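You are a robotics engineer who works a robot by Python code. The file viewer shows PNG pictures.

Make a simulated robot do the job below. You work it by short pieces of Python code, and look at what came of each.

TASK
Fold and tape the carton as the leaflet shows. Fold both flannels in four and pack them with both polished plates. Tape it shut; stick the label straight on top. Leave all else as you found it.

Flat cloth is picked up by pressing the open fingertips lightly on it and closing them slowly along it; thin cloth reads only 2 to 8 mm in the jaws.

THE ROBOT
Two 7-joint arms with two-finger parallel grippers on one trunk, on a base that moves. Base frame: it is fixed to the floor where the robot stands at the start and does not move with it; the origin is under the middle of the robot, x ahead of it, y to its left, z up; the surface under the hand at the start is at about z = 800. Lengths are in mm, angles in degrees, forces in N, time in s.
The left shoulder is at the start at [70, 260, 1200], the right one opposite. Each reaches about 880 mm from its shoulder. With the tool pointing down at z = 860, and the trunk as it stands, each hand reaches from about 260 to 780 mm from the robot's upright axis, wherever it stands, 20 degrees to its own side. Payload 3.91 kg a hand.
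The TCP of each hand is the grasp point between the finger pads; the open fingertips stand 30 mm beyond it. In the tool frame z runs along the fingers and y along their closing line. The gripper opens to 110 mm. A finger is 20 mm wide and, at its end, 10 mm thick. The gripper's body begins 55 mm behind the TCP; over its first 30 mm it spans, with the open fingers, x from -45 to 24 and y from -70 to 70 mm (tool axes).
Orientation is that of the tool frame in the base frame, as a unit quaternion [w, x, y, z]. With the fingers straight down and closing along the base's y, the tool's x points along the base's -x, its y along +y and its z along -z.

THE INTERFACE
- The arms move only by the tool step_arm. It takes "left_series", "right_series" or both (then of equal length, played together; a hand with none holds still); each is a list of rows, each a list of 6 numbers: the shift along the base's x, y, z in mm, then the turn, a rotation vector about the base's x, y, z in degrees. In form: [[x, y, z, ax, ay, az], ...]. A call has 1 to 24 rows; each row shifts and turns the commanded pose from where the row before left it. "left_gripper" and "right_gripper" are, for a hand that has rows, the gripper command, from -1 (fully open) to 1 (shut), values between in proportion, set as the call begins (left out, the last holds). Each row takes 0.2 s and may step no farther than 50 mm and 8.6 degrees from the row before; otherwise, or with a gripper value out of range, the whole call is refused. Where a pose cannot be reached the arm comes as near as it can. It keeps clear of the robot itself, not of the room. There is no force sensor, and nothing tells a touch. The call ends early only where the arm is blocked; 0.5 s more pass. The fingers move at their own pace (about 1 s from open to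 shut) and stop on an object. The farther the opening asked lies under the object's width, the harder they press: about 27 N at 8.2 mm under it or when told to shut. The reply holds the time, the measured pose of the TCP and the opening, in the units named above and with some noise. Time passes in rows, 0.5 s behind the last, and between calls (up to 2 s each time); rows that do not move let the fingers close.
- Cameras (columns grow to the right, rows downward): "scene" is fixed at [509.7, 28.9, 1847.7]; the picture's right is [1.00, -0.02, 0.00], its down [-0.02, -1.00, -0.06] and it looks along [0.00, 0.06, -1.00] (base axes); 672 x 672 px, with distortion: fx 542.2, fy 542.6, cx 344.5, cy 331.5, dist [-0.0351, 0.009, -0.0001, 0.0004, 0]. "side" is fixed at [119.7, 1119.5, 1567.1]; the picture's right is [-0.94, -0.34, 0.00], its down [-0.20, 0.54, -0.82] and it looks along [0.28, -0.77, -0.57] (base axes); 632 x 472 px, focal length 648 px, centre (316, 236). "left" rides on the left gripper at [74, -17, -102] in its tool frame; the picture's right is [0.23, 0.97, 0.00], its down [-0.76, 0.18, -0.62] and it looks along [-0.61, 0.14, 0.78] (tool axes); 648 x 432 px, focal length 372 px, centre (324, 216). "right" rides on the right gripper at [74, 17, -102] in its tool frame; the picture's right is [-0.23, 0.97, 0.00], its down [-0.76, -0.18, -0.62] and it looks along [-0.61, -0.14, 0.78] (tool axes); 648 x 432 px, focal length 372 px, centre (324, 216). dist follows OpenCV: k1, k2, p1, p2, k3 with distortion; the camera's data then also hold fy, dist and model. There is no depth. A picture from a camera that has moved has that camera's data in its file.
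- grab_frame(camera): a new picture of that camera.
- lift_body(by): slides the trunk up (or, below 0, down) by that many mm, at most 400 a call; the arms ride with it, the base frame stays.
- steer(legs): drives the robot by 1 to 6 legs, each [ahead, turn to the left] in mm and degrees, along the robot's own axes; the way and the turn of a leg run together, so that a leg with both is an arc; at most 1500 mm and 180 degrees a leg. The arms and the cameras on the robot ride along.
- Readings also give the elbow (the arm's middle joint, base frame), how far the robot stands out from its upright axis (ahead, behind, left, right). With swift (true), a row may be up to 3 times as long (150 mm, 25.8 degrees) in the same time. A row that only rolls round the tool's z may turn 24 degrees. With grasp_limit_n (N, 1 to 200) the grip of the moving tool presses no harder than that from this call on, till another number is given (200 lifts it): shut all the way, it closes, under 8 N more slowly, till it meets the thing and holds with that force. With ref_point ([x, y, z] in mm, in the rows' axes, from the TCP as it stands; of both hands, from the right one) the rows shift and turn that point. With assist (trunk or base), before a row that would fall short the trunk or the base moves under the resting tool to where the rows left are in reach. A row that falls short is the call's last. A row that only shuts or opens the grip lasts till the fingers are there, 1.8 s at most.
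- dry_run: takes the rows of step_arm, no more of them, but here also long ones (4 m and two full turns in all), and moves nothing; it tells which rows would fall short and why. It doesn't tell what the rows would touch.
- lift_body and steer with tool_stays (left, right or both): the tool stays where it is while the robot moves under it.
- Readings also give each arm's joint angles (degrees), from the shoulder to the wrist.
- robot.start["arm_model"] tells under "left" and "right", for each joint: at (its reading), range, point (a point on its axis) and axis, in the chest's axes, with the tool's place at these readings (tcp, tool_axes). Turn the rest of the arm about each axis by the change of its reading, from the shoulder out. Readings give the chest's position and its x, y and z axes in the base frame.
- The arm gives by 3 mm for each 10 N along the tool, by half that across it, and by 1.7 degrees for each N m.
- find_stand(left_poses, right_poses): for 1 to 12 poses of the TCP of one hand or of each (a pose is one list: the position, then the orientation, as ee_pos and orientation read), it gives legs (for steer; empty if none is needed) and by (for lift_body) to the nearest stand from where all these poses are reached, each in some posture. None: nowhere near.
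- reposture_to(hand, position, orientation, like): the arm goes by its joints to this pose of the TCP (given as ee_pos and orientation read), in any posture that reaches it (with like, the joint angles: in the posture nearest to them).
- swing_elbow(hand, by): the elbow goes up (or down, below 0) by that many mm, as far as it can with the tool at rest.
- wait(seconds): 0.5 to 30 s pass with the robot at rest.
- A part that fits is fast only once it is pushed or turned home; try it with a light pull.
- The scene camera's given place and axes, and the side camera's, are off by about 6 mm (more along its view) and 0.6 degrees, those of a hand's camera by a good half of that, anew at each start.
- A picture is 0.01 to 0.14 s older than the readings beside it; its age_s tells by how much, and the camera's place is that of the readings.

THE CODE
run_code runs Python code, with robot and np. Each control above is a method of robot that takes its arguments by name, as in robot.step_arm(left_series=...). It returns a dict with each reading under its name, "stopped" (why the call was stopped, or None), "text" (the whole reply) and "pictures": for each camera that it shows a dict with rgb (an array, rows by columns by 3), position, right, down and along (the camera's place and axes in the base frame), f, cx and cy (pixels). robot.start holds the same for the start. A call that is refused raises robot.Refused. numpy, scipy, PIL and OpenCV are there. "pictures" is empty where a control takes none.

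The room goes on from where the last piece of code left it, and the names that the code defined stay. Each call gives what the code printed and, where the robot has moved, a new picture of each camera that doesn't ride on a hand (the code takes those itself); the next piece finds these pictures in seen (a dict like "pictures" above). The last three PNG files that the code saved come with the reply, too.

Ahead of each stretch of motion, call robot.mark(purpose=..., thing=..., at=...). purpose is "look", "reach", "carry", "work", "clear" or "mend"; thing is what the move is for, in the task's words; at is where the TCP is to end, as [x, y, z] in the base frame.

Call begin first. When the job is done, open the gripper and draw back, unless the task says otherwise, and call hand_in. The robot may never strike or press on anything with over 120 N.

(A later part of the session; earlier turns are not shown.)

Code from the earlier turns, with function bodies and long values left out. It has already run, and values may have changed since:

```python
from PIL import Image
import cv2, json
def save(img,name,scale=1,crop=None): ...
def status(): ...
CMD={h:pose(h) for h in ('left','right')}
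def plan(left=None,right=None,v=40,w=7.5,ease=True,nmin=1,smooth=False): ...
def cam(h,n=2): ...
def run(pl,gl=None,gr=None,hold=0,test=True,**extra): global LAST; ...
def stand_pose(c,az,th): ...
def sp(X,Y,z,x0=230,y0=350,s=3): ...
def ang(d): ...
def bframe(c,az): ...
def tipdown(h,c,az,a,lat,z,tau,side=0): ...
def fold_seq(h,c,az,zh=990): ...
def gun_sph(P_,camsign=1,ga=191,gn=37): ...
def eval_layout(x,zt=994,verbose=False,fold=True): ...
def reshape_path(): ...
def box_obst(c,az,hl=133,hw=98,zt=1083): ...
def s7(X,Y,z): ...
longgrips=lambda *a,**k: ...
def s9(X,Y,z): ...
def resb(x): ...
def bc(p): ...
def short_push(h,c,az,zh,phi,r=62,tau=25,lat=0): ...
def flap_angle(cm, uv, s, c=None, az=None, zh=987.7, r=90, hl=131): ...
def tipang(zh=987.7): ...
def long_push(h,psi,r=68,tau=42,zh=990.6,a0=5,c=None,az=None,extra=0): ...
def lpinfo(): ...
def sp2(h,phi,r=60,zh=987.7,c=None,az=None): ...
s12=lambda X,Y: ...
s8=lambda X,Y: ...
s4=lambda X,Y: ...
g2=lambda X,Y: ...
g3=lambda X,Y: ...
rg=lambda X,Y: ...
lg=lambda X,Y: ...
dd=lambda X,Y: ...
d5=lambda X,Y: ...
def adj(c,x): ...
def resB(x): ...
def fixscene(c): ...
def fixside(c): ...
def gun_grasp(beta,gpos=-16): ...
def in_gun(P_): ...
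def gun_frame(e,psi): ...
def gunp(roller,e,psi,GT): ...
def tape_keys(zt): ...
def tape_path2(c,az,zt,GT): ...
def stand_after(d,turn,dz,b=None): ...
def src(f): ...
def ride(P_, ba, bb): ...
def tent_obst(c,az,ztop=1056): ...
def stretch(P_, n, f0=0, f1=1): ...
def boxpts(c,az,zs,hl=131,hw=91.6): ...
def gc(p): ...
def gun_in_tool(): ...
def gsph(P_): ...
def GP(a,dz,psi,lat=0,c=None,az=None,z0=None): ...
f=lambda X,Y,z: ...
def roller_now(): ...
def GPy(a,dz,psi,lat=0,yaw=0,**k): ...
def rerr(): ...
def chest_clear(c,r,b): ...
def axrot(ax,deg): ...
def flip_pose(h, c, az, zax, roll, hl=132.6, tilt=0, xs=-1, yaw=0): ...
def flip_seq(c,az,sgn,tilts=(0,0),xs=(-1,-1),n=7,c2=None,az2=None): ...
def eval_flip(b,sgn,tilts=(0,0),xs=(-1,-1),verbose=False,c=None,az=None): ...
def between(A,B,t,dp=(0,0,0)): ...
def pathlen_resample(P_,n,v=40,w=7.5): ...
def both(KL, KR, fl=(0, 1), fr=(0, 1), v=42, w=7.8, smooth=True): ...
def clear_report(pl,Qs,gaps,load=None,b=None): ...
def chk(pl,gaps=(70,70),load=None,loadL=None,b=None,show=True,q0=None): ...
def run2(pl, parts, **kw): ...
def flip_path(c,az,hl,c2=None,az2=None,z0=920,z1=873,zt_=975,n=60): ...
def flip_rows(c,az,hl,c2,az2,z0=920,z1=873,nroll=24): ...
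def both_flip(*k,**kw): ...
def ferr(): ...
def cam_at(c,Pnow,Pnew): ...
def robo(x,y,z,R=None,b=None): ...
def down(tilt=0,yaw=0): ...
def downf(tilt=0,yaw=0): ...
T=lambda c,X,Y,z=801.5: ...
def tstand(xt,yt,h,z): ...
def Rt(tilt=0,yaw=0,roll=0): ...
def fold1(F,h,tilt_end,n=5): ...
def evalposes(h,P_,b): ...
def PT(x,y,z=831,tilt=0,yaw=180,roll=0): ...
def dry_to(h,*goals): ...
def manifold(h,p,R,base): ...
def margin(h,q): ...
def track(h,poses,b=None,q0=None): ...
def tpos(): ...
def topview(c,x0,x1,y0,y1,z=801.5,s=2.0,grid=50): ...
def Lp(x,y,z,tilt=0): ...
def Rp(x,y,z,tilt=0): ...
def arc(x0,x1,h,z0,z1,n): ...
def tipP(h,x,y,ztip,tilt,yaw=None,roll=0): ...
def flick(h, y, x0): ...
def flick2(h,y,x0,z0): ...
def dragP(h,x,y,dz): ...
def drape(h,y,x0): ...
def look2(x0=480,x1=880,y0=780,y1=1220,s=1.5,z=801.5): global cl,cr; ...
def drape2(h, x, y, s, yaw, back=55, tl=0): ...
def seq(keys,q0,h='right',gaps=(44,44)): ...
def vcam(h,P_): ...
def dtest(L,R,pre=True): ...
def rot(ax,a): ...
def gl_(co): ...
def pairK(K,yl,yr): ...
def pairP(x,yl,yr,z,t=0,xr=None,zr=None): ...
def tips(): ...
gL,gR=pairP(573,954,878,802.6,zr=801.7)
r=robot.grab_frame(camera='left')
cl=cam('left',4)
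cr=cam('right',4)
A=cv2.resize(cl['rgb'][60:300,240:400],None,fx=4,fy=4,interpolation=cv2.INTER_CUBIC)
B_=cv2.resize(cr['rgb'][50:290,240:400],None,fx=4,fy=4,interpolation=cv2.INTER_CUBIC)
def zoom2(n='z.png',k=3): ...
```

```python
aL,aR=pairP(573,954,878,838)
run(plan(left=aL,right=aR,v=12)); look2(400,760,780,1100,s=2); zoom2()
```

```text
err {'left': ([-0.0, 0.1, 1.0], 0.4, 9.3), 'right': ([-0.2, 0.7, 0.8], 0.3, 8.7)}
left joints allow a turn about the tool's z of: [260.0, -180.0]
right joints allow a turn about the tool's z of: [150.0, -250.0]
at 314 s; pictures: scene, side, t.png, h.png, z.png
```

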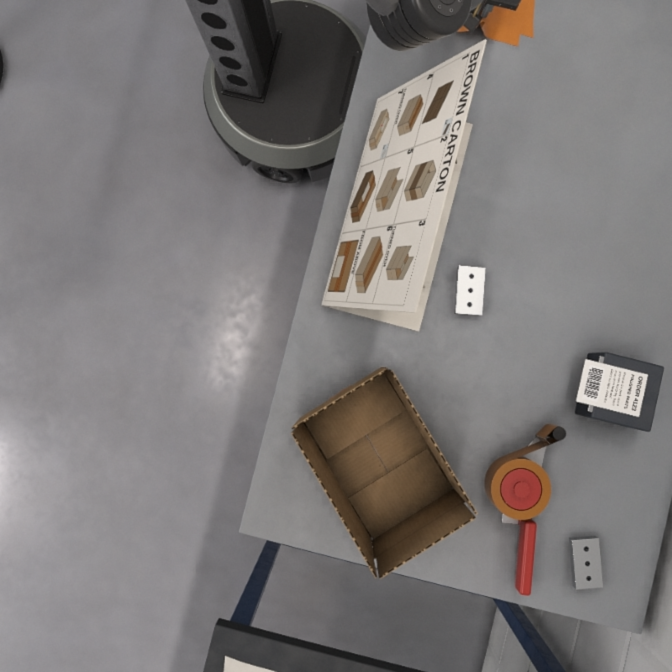

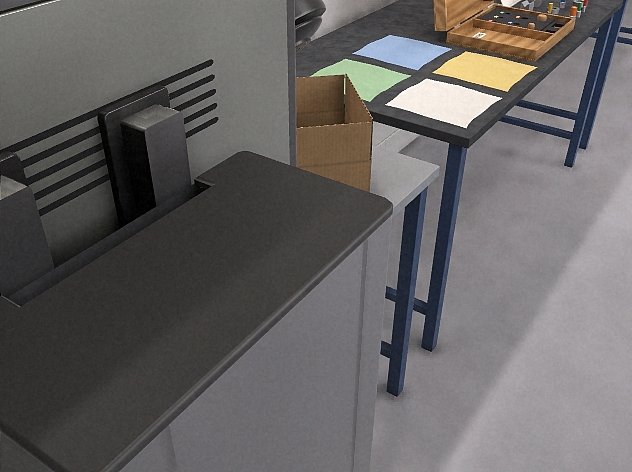

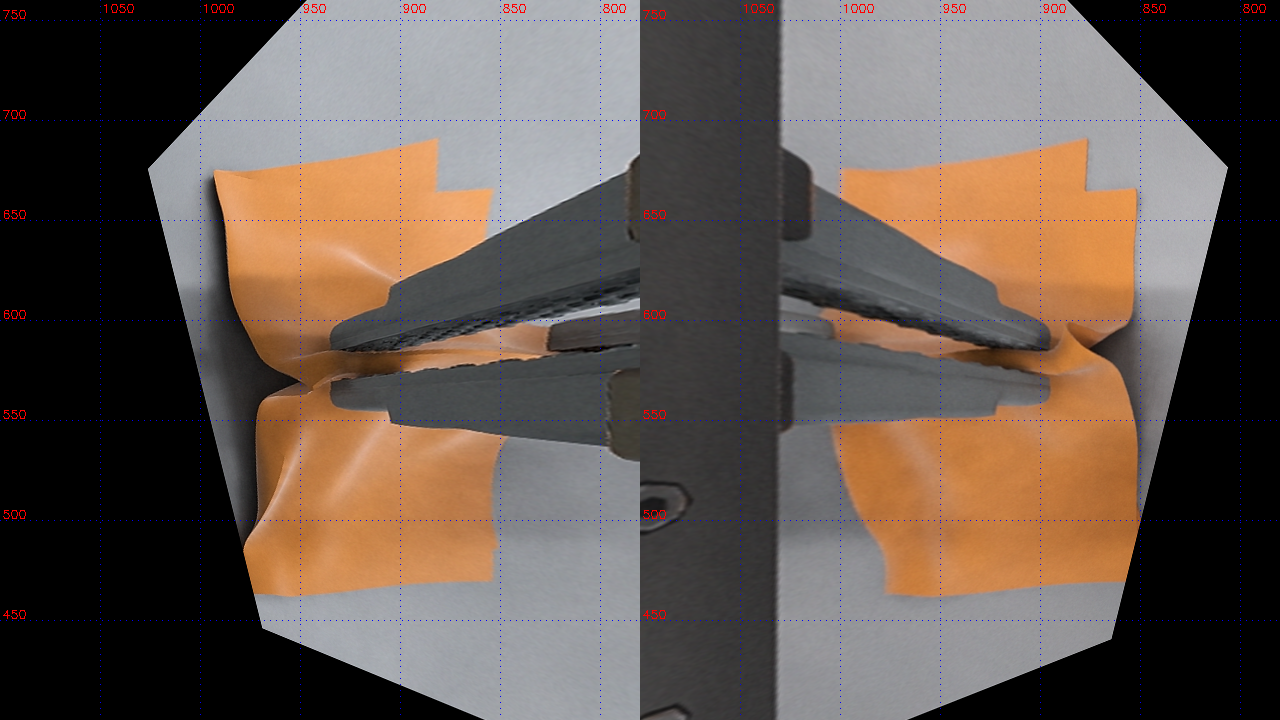

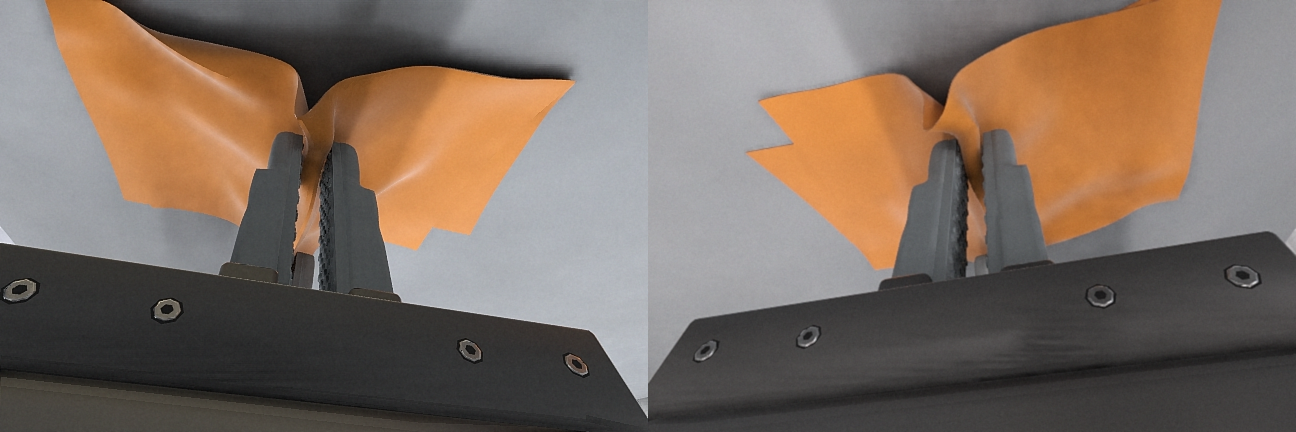

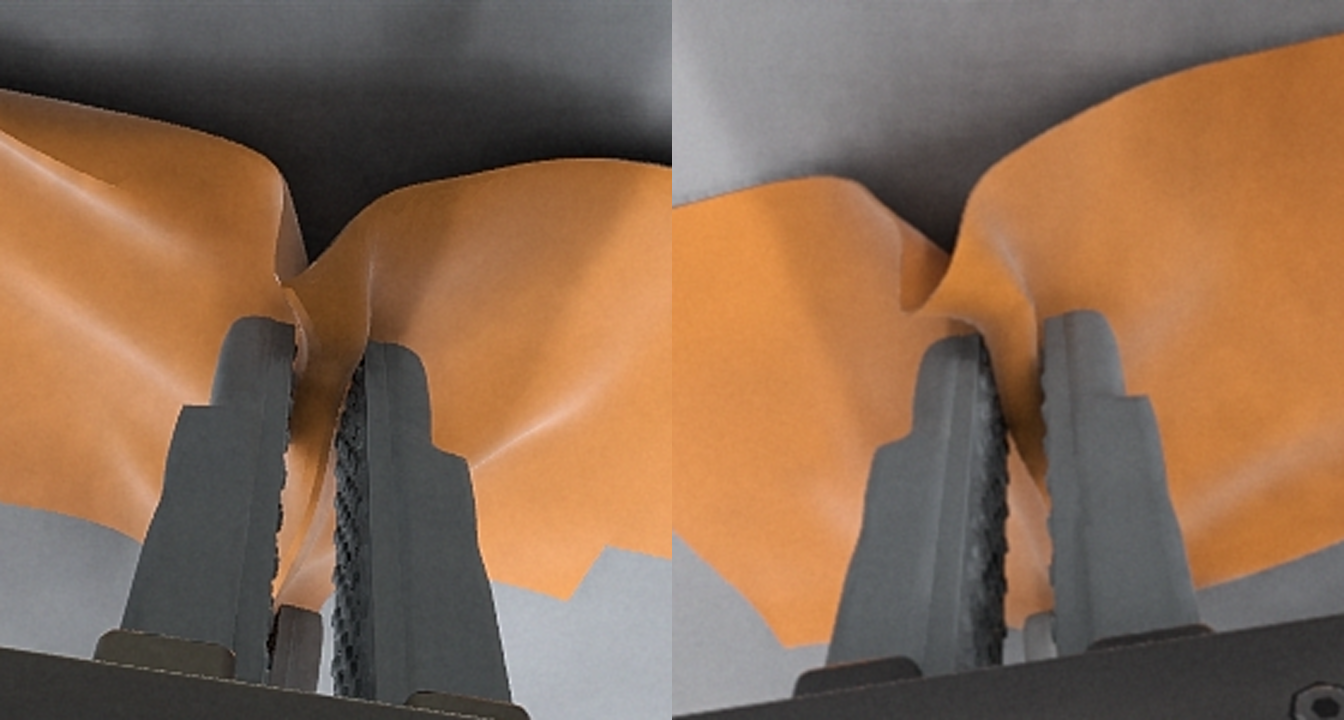

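```python
aL,aR=pairP(580,954,878,888,2)
run(plan(left=aL,right=aR,v=16)); look2(400,760,780,1100,s=2); zoom2()
```

```text
err {'left': ([0.1, -0.2, 0.6], 0.1, 9.3), 'right': ([-0.1, 1.0, 0.7], 0.3, 8.7)}
left joints allow a turn about the tool's z of: [260.0, -140.0]
right joints allow a turn about the tool's z of: [130.0, -250.0]
at 315 s; pictures: scene, side, t.png, h.png, z.png
```

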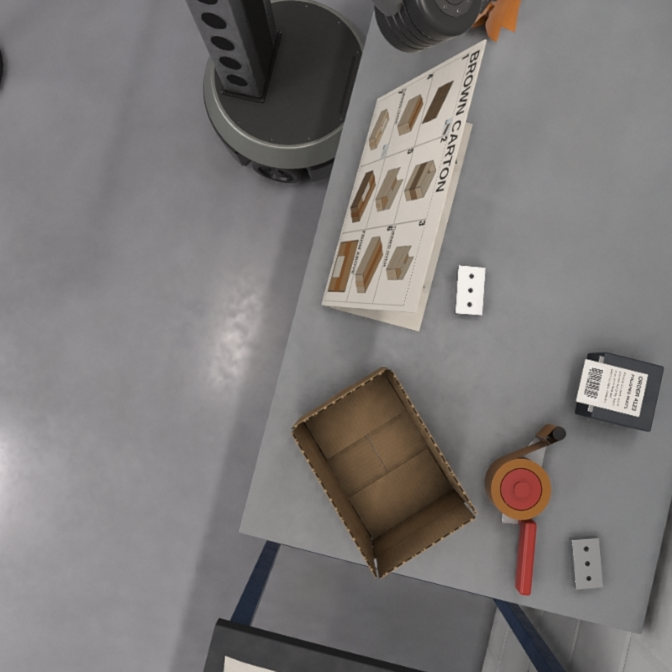

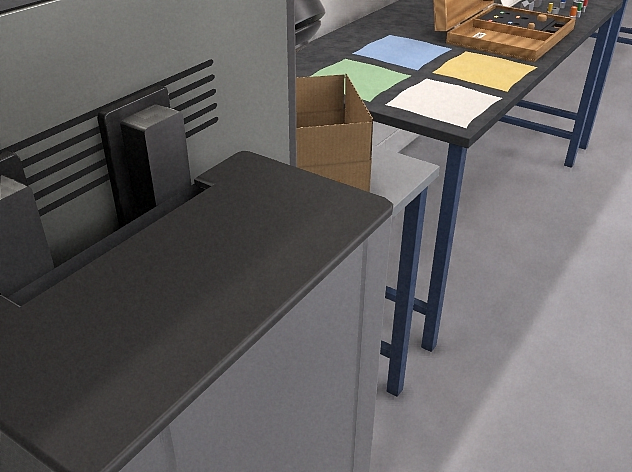

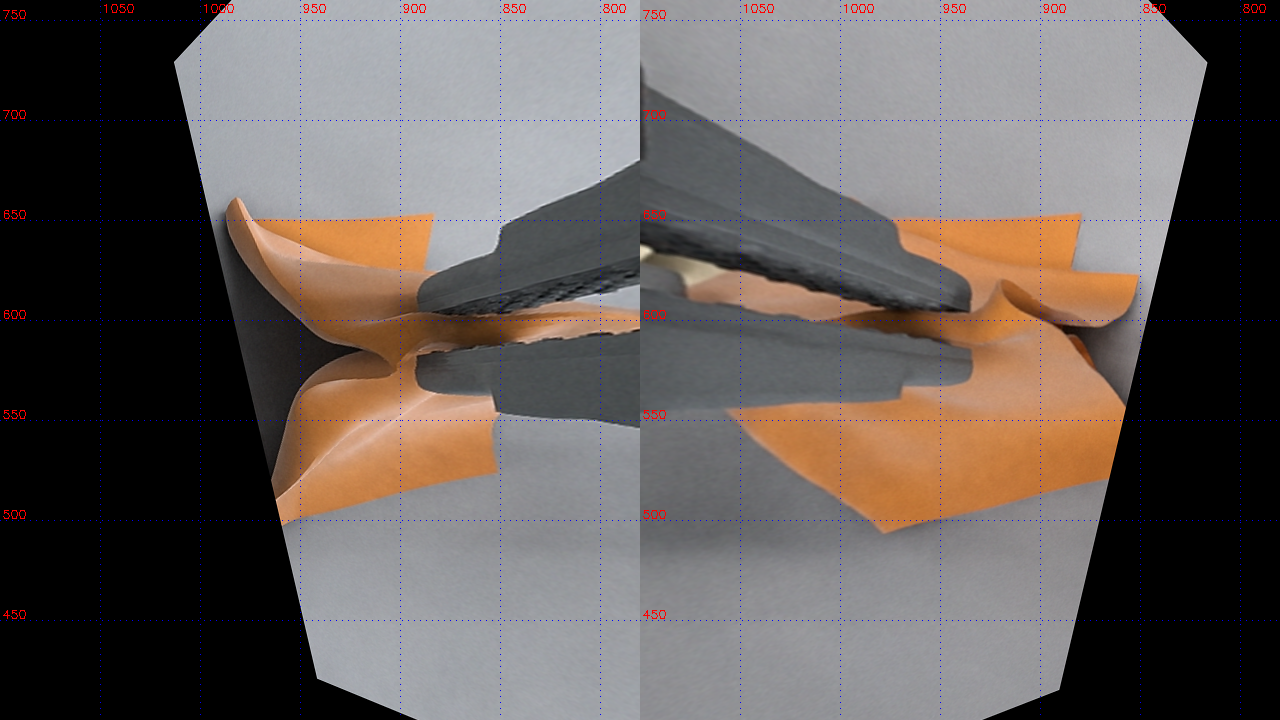

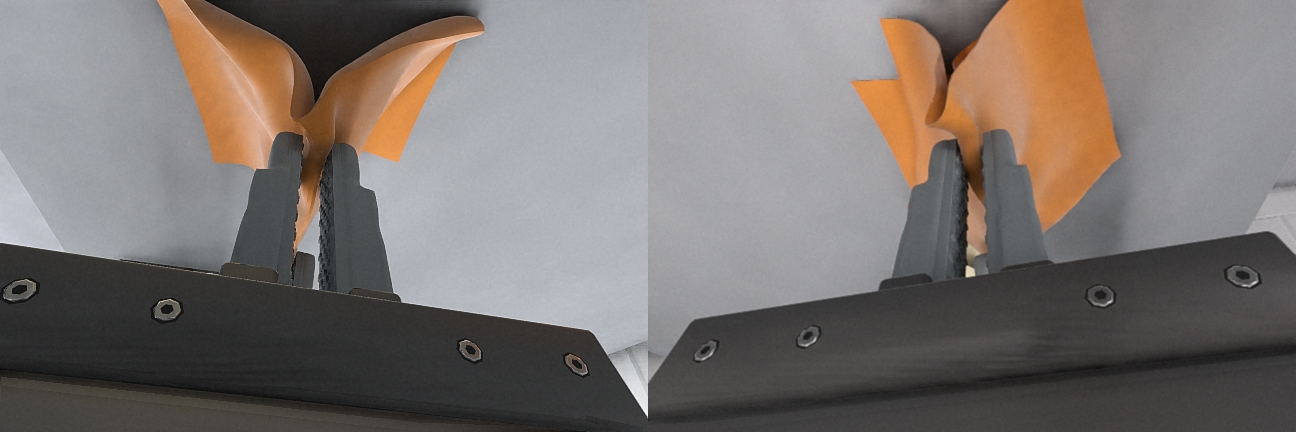

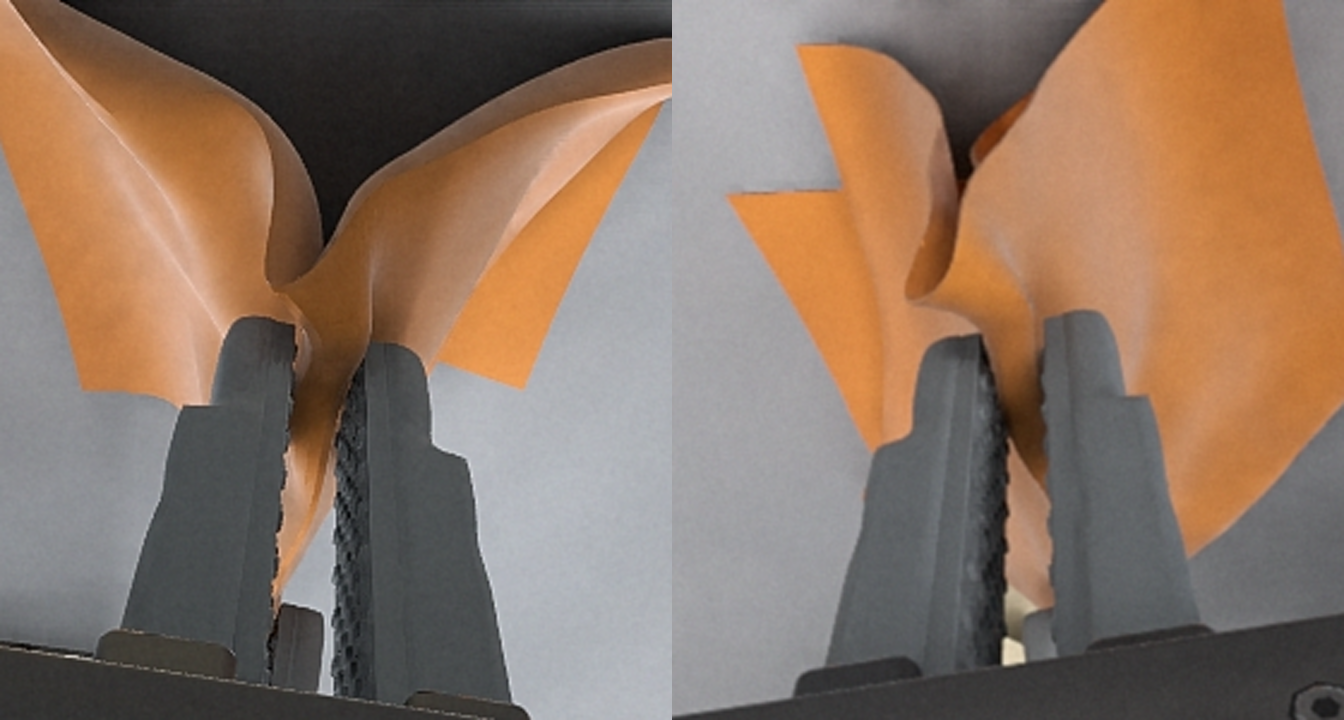

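```python
def pairK(K): 
    A=[pairP(x,954+dy,878+dy,z,t) for x,dy,z,t in K]; return [a for a,_ in A],[c for _,c in A]
uL,uR=pairK([(590,2,925,4),(625,6,955,7),(700,12,962,12),(772,16,958,16)])
pl=plan(left=uL,right=uR,v=24,smooth=True); chk(pl,gaps=(10,10))
robot.mark(purpose='work',thing='orange flannel',at=uL[-1][0].round().tolist())
run(pl); look2(560,920,780,1100,s=2); zoom2()
```

```text
n 11 {'pair': (33, 10)} {'left': (20, [72, -2, -96, 45, -52, -9, 41]), 'right': (11, [68, 12, -83, 57, -58, -19, 33])}
err {'left': ([-0.2, -0.3, 0.3], 0.4, 9.3), 'right': ([0.5, 0.2, 1.1], 0.3, 2.1)}
left joints allow a turn about the tool's z of: [250.0, -230.0]
right joints allow a turn about the tool's z of: [260.0, -250.0]
at 318 s; pictures: scene, side, t.png, h.png, z.png
```

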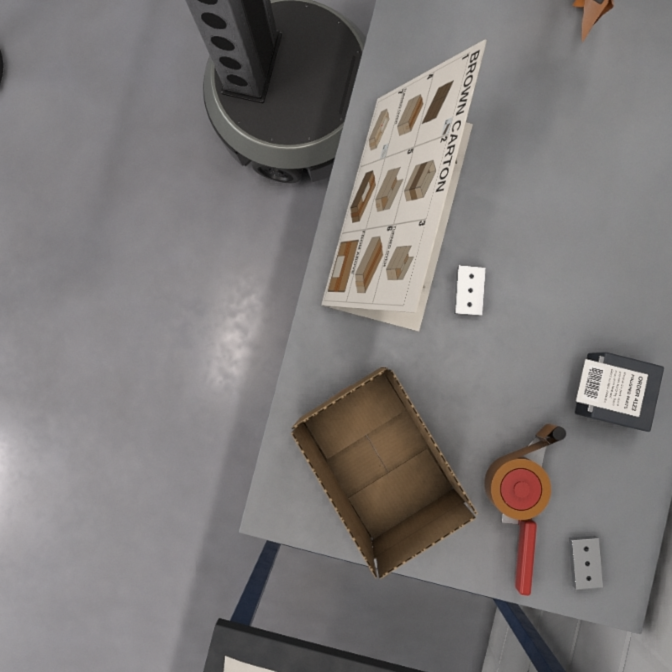

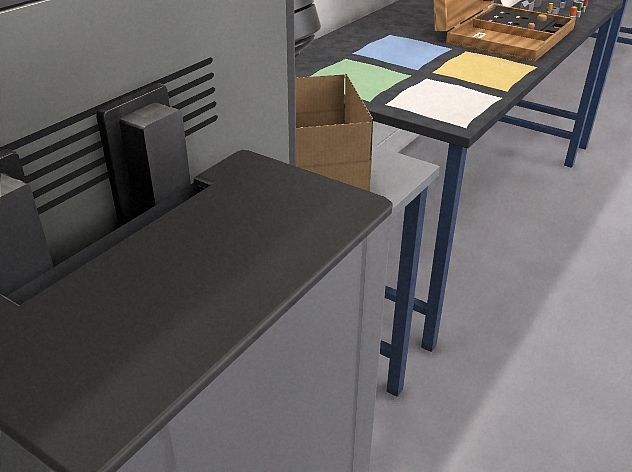

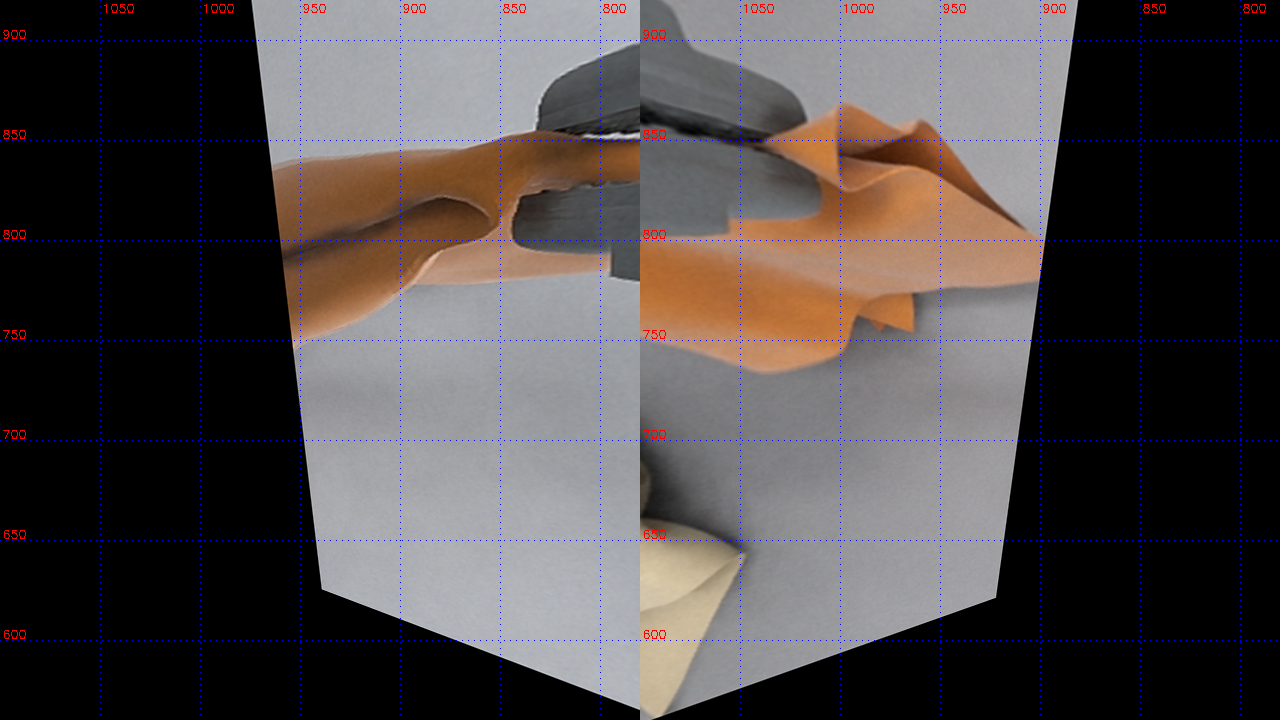

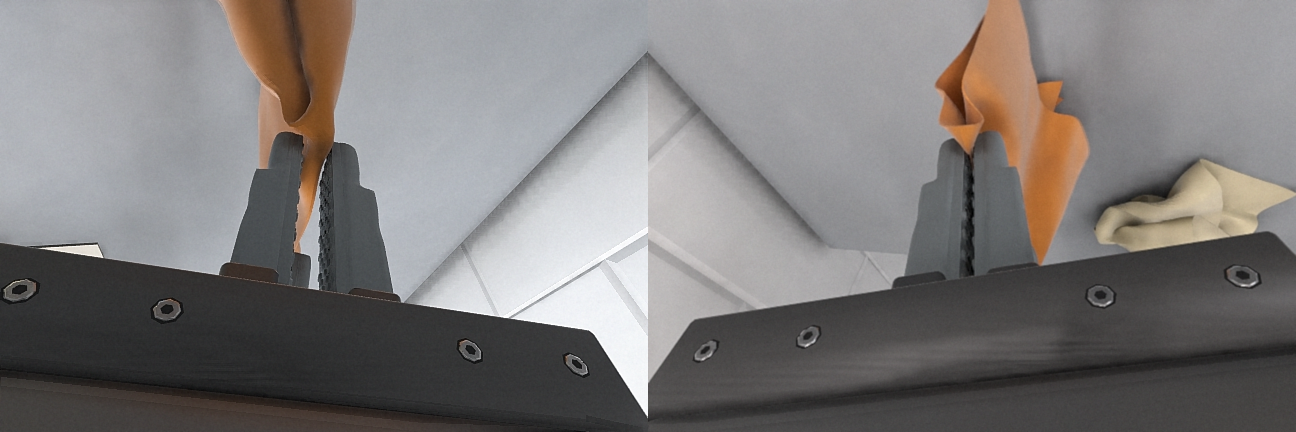

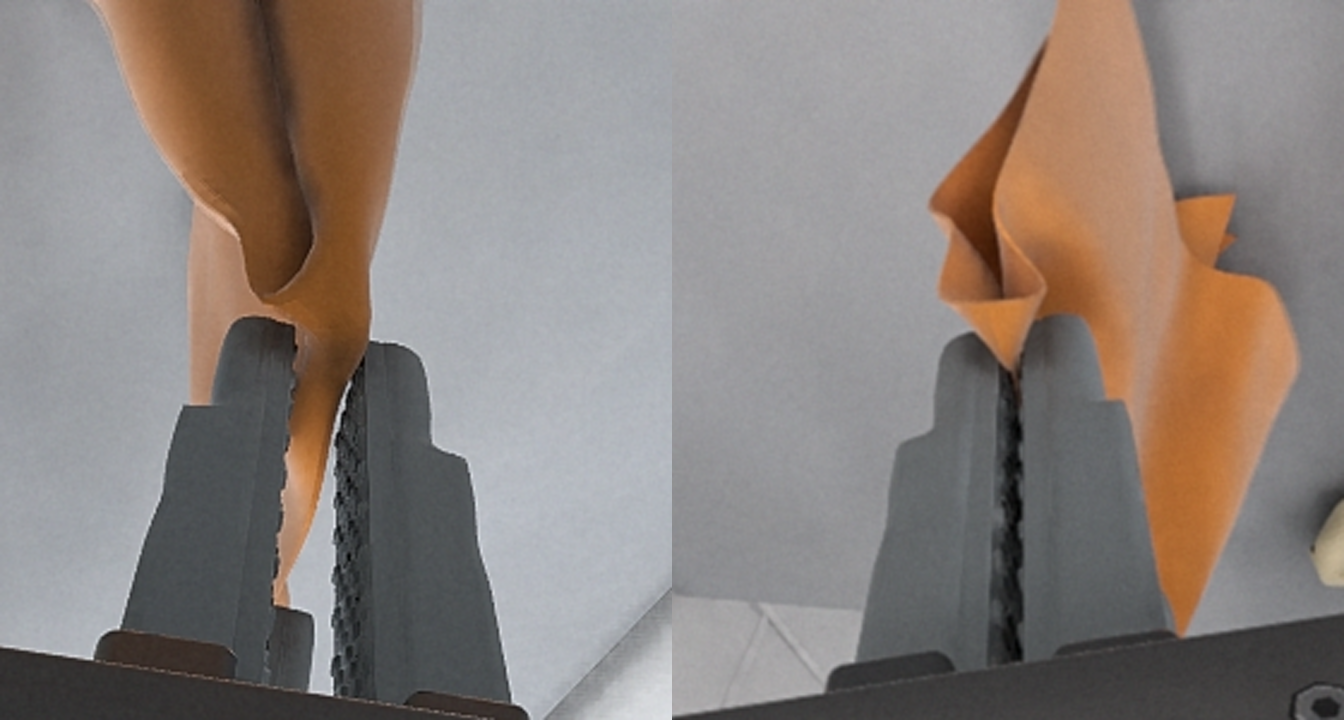

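```python
dL,dR=pairK([(786,16,978,17),(792,16,988,18),(778,16,974,18),(745,16,944,19),(712,16,912,21),(680,16,880,24),(652,16,850,27),(632,16,828,30),(620,16,816,32)])
pl=plan(left=dL,right=dR,v=20,smooth=True); chk(pl,gaps=(10,3))
robot.mark(purpose='work',thing='orange flannel',at=dL[-1][0].round().tolist())
run(pl); look2(520,880,780,1100,s=2)
```

```text
n 16 {'pair': (33, 15), 'Ltable': (5, 15), 'Rtable': (7, 15), 'Rleaflet': (36, 12)} {'left': (21, [53, 8, -112, 76, -15, -45, 36]), 'right': (26, [48, 22, -104, 84, -11, -47, 23])}
err {'left': ([0.1, -0.5, 1.1], 0.3, 9.3), 'right': ([-0.5, 0.4, 0.9], 0.4, 2.3)}
left joints allow a turn about the tool's z of: [240.0, -210.0]
right joints allow a turn about the tool's z of: [230.0, -240.0]
at 322 s; pictures: scene, side, t.png, h.png
```

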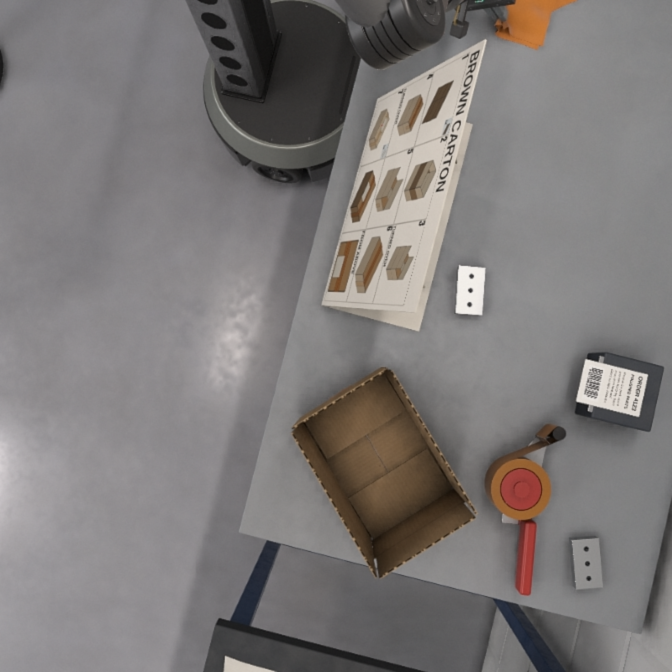

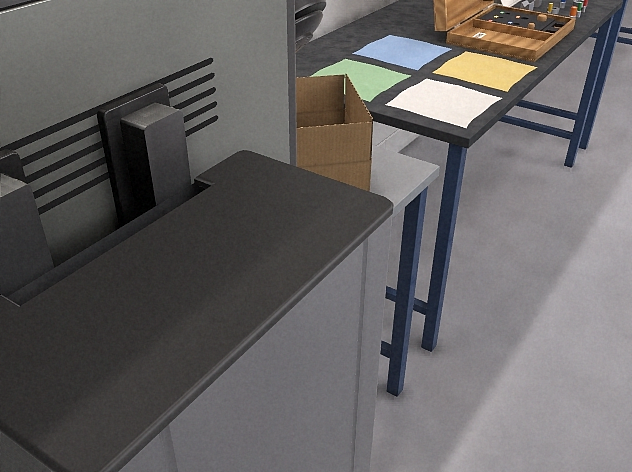

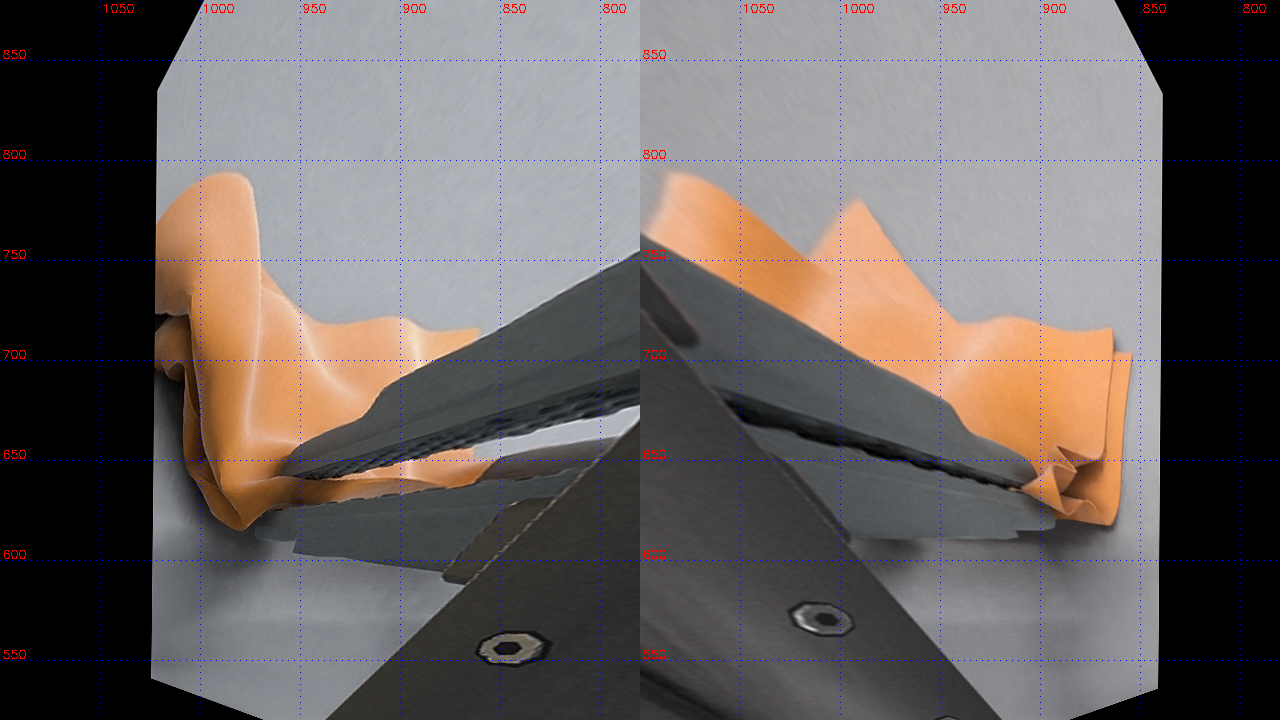

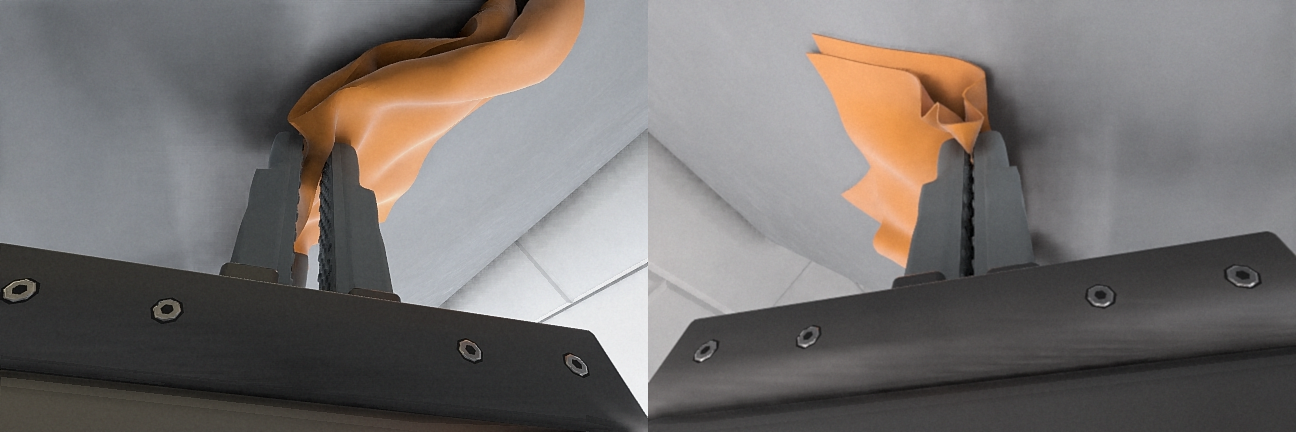

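```python
dL,dR=pairK([(560,16,816,30),(490,16,816,26)])
pl=plan(left=dL,right=dR,v=30); chk(pl,gaps=(10,3))
robot.mark(purpose='mend',thing='orange flannel',at=dL[-1][0].round().tolist())
if run(pl):
    KL=[tipP('left',482,970,820,26,-90,-14),tipP('left',468,972,835,24,-90,-13),tipP('left',480,1000,880,14,-90,-8),tipP('left',560,1060,925,4,-90,-4)]
    KR=[tipP('right',482,894,820,26,90,12),tipP('right',468,892,835,24,90,11),tipP('right',490,875,875,14,90,6),tipP('right',570,855,900,4,90,2)]
    pl=both(KL,KR,v=30); pl={h:[CMD[h]]*2+pl[h] for h in pl}; chk(pl,gaps=(30,30))
    run(pl,gl=26,gr=22); look2(420,760,800,1180,s=1.7)
```

```text
n 6 {'pair': (33, 5), 'Ltable': (5, 0), 'Rtable': (7, 0), 'Rleaflet': (48, 0)} {'left': (31, [48, 11, -114, 93, -19, -59, 43]), 'right': (40, [42, 27, -107, 101, -8, -60, 24])}
err {'left': ([-0.4, -0.2, 0.1], 0.4, 9.3), 'right': ([-0.2, 0.8, 0.1], 0.2, 2.3)}
left joints allow a turn about the tool's z of: [260.0, -230.0]
right joints allow a turn about the tool's z of: [240.0, -240.0]
n 10 {'pair': (32, 2), 'Ltable': (2, 0), 'Rtable': (2, 0)} {'left': (0, [57, 16, -82, 92, -84, -34, 70]), 'right': (0, [53, 19, -77, 88, -84, -38, 62])}
err {'left': ([-0.5, -0.0, 1.0], 0.3, 26.2), 'right': ([0.2, 0.7, 1.4], 0.3, 22.2)}
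left joints allow a turn about the tool's z of: [260.0, -100.0]
right joints allow a turn about the tool's z of: [110.0, -260.0]
at 327 s; pictures: scene, side, t.png, h.png
```

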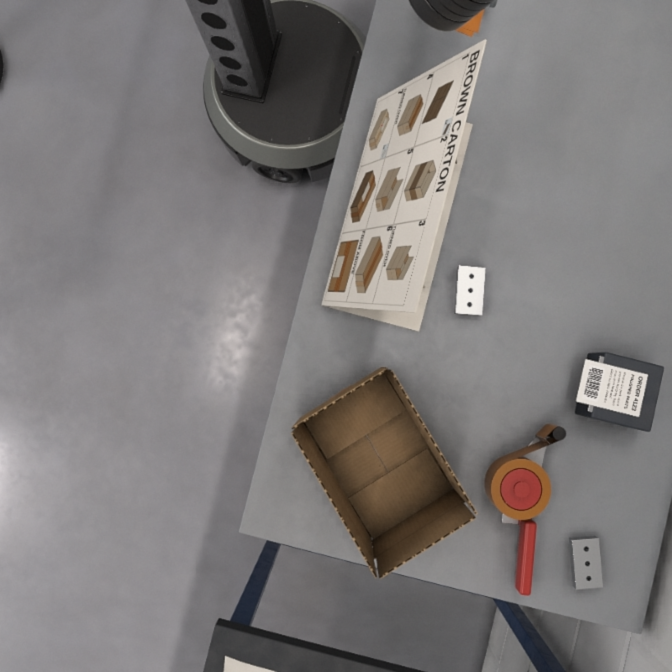

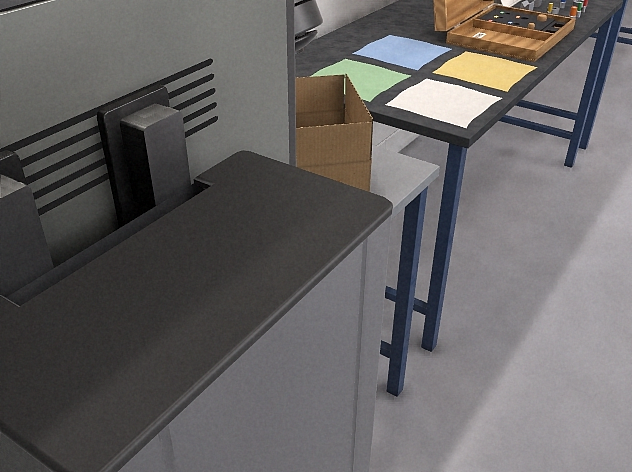

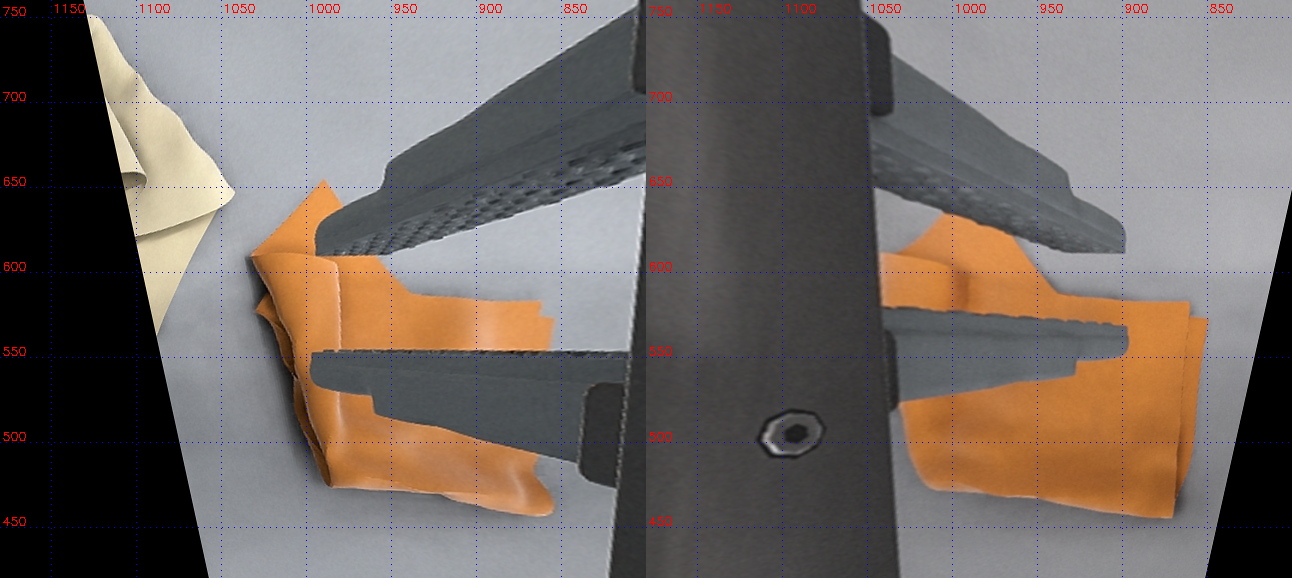

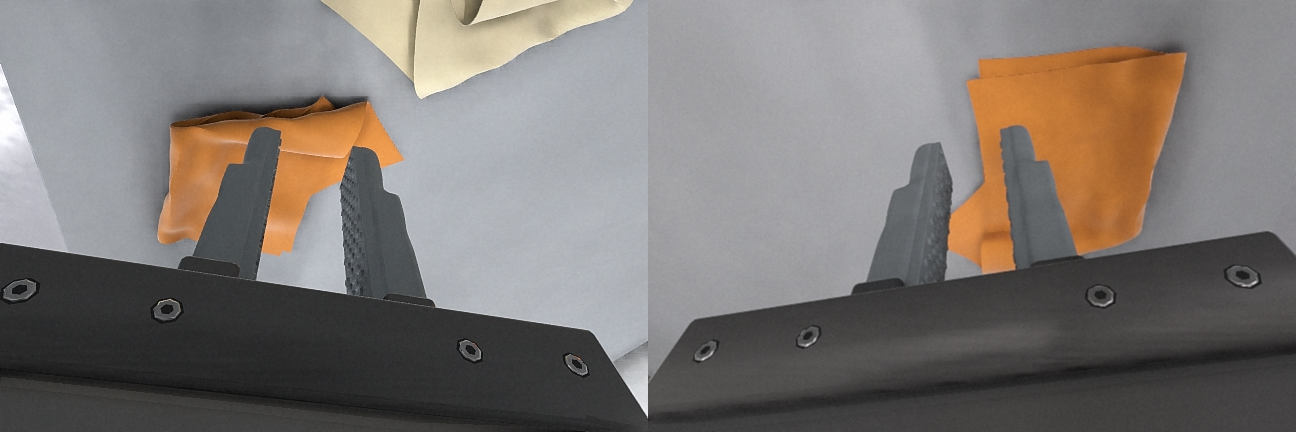

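```python
cl=cam('left',6); cr=cam('right',6); status()
def enh(a,g=1.0):
    a=a.astype(float); l=a.mean(2); bl=cv2.GaussianBlur(l,(0,0),12); return np.clip(a+((l-bl)*g)[...,None],0,255).astype(np.uint8)
Image.fromarray(enh(cv2.resize(cl['rgb'][70:270,140:430],None,fx=4.5,fy=4.5,interpolation=cv2.INTER_CUBIC),1.5)).save('a.png')
Image.fromarray(enh(cv2.resize(cr['rgb'][30:290,280:560],None,fx=4,fy=4,interpolation=cv2.INTER_CUBIC),1.5)).save('b.png')
```

```text
left [810.2 884.3 955.9] z [0.05, -0.09, -0.99] x [0.26, 0.96, -0.07] gap 26.2 q [68, 15, -100, 95, -70, -25, 76]
right [767.4 681.3 931.3] z [0.07, 0.02, -1.0] x [-0.26, -0.97, -0.03] gap 22.2 q [63, 19, -95, 91, -72, -28, 69]
base [351.0, 915.0, -14.3, 1422.7] t 326.5
at 327 s; pictures: a.png, b.png
```

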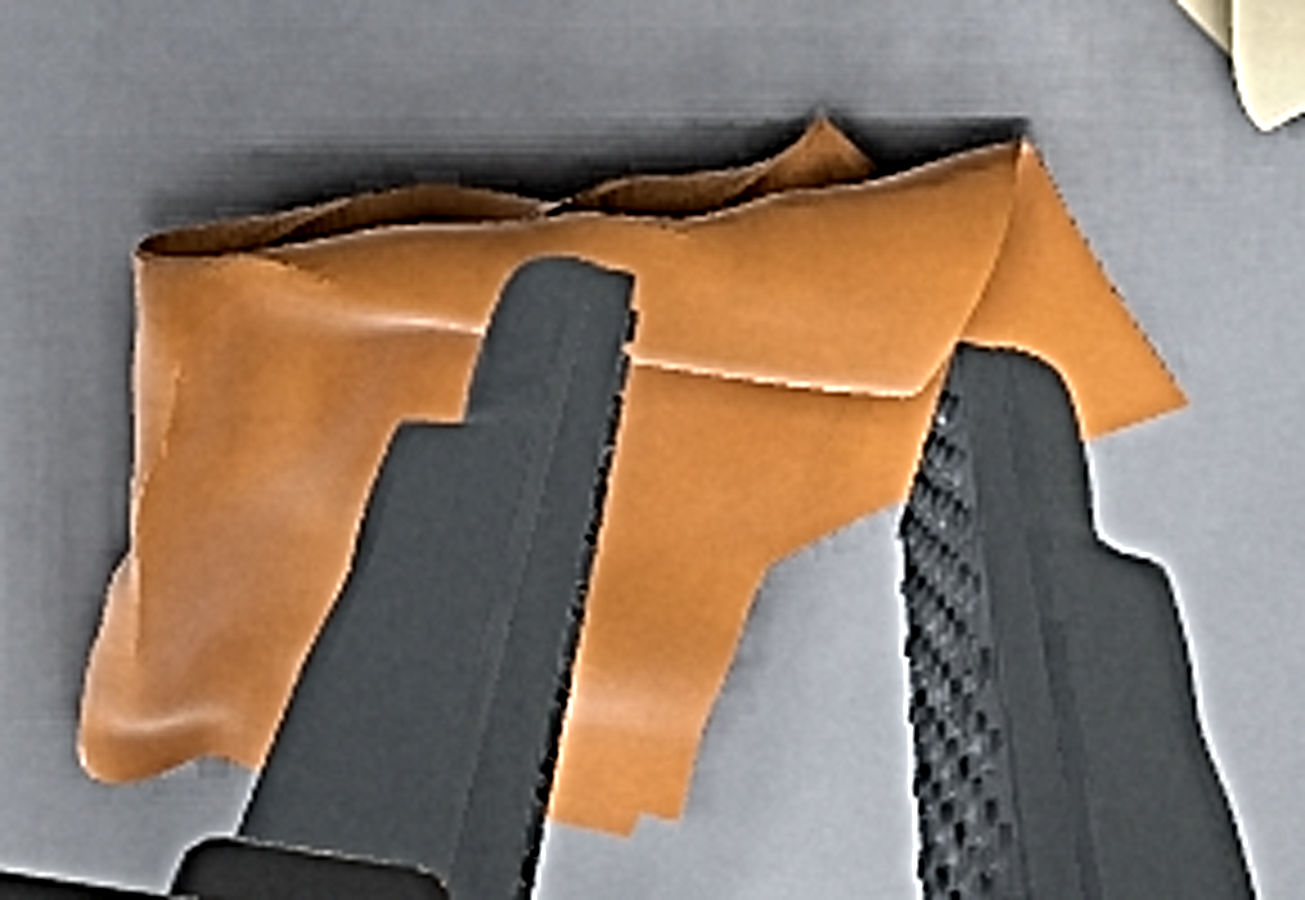

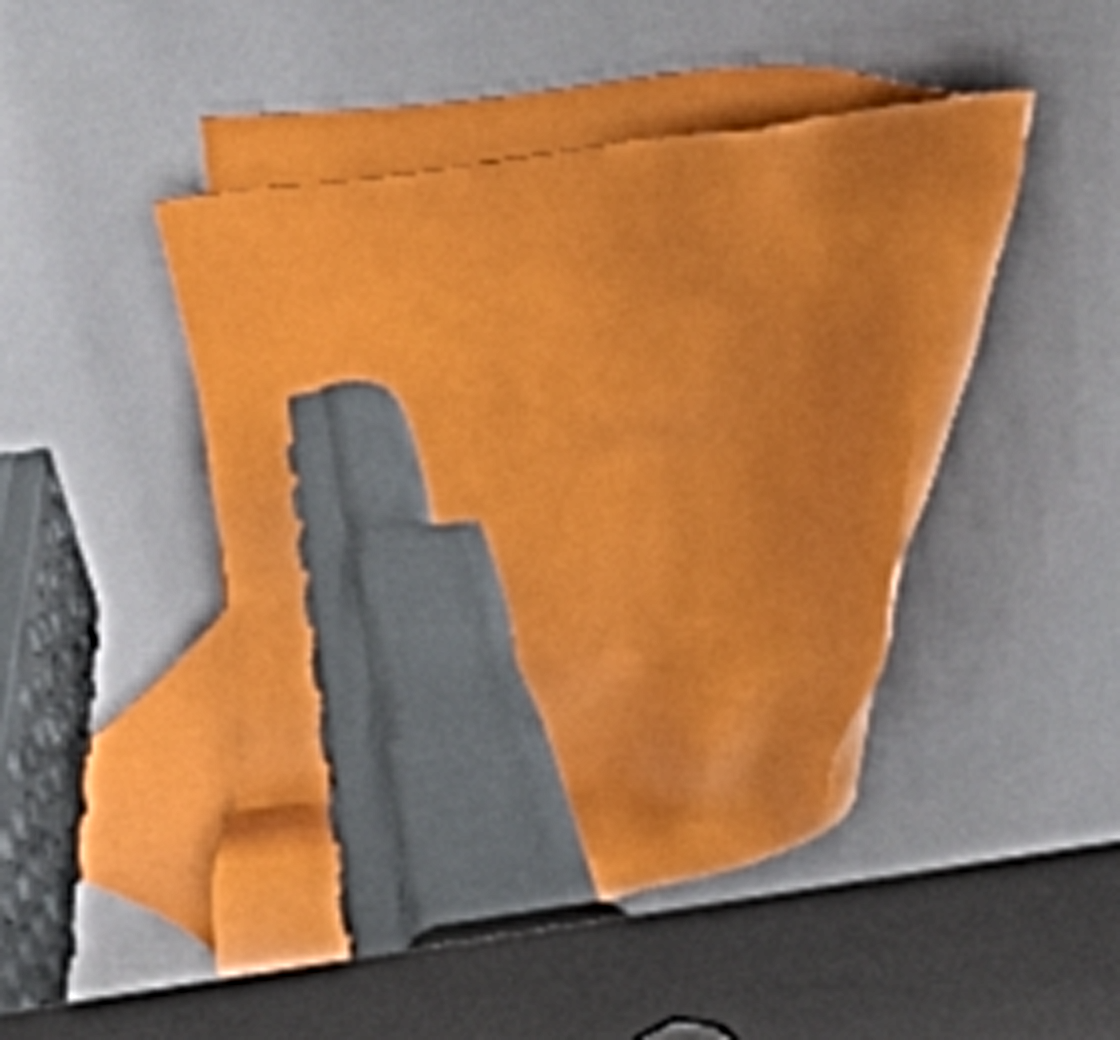

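```python
a=topview(cr,520,620,830,930,z=802,s=6,grid=10); b_=topview(cl,580,680,940,1050,z=801.5,s=6,grid=10)
Image.fromarray(np.hstack([enh(b_),enh(a)])).save('t.png')
```

```text
at 327 s; pictures: t.png
```

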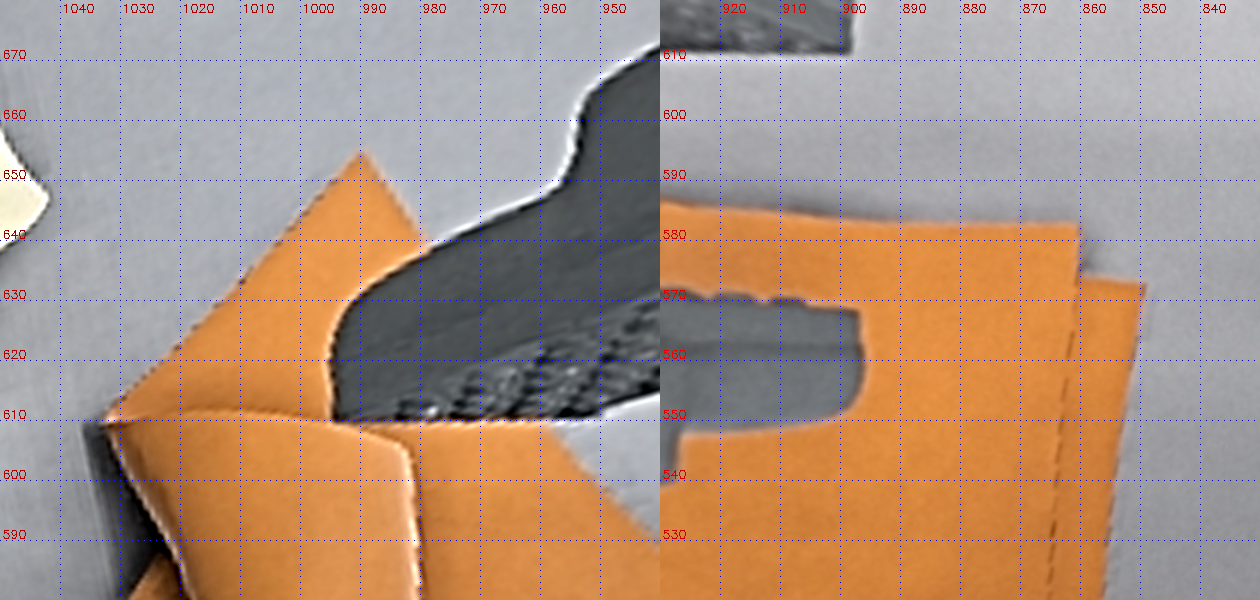

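```python
g1=tipP('right',564.8,857.8,799.4,0,110)
pl=plan(right=[tipP('right',566,857,850,0,107),tipP('right',564.8,857.8,812,0,110),g1],v=22,smooth=False); chk(pl,gaps=(26,30))
robot.mark(purpose='mend',thing='orange flannel',at=g1[0].round().tolist())
if run(pl,gr=30):
    print(tips()); c0=cam('right',2)
    run({'right':[CMD['right']]},gr=68,test=False)
    cr=cam('right',3)
    Image.fromarray(np.hstack([enh(topview(c,480,640,810,950,z=801.5,s=4.5,grid=10)) for c in (c0,cr)])).save('t.png'); save(cr,'a.png',1.5)
```

```text
n 6 {'Rtable': (-5, 5)} {'right': (13, [57, 12, -104, 69, -59, -23, 35])}
err {'right': ([0.5, 0.4, 1.8], 0.3, 30.2)}
right joints allow a turn about the tool's z of: [300.0, -230.0]
[[559.4, 1060.0, 926.2], [565.2, 858.4, 801.2]]
err {'right': ([0.7, 0.7, 1.7], 0.3, 68.0)}
right joints allow a turn about the tool's z of: [300.0, -230.0]
at 329 s; pictures: scene, side, t.png, a.png
```

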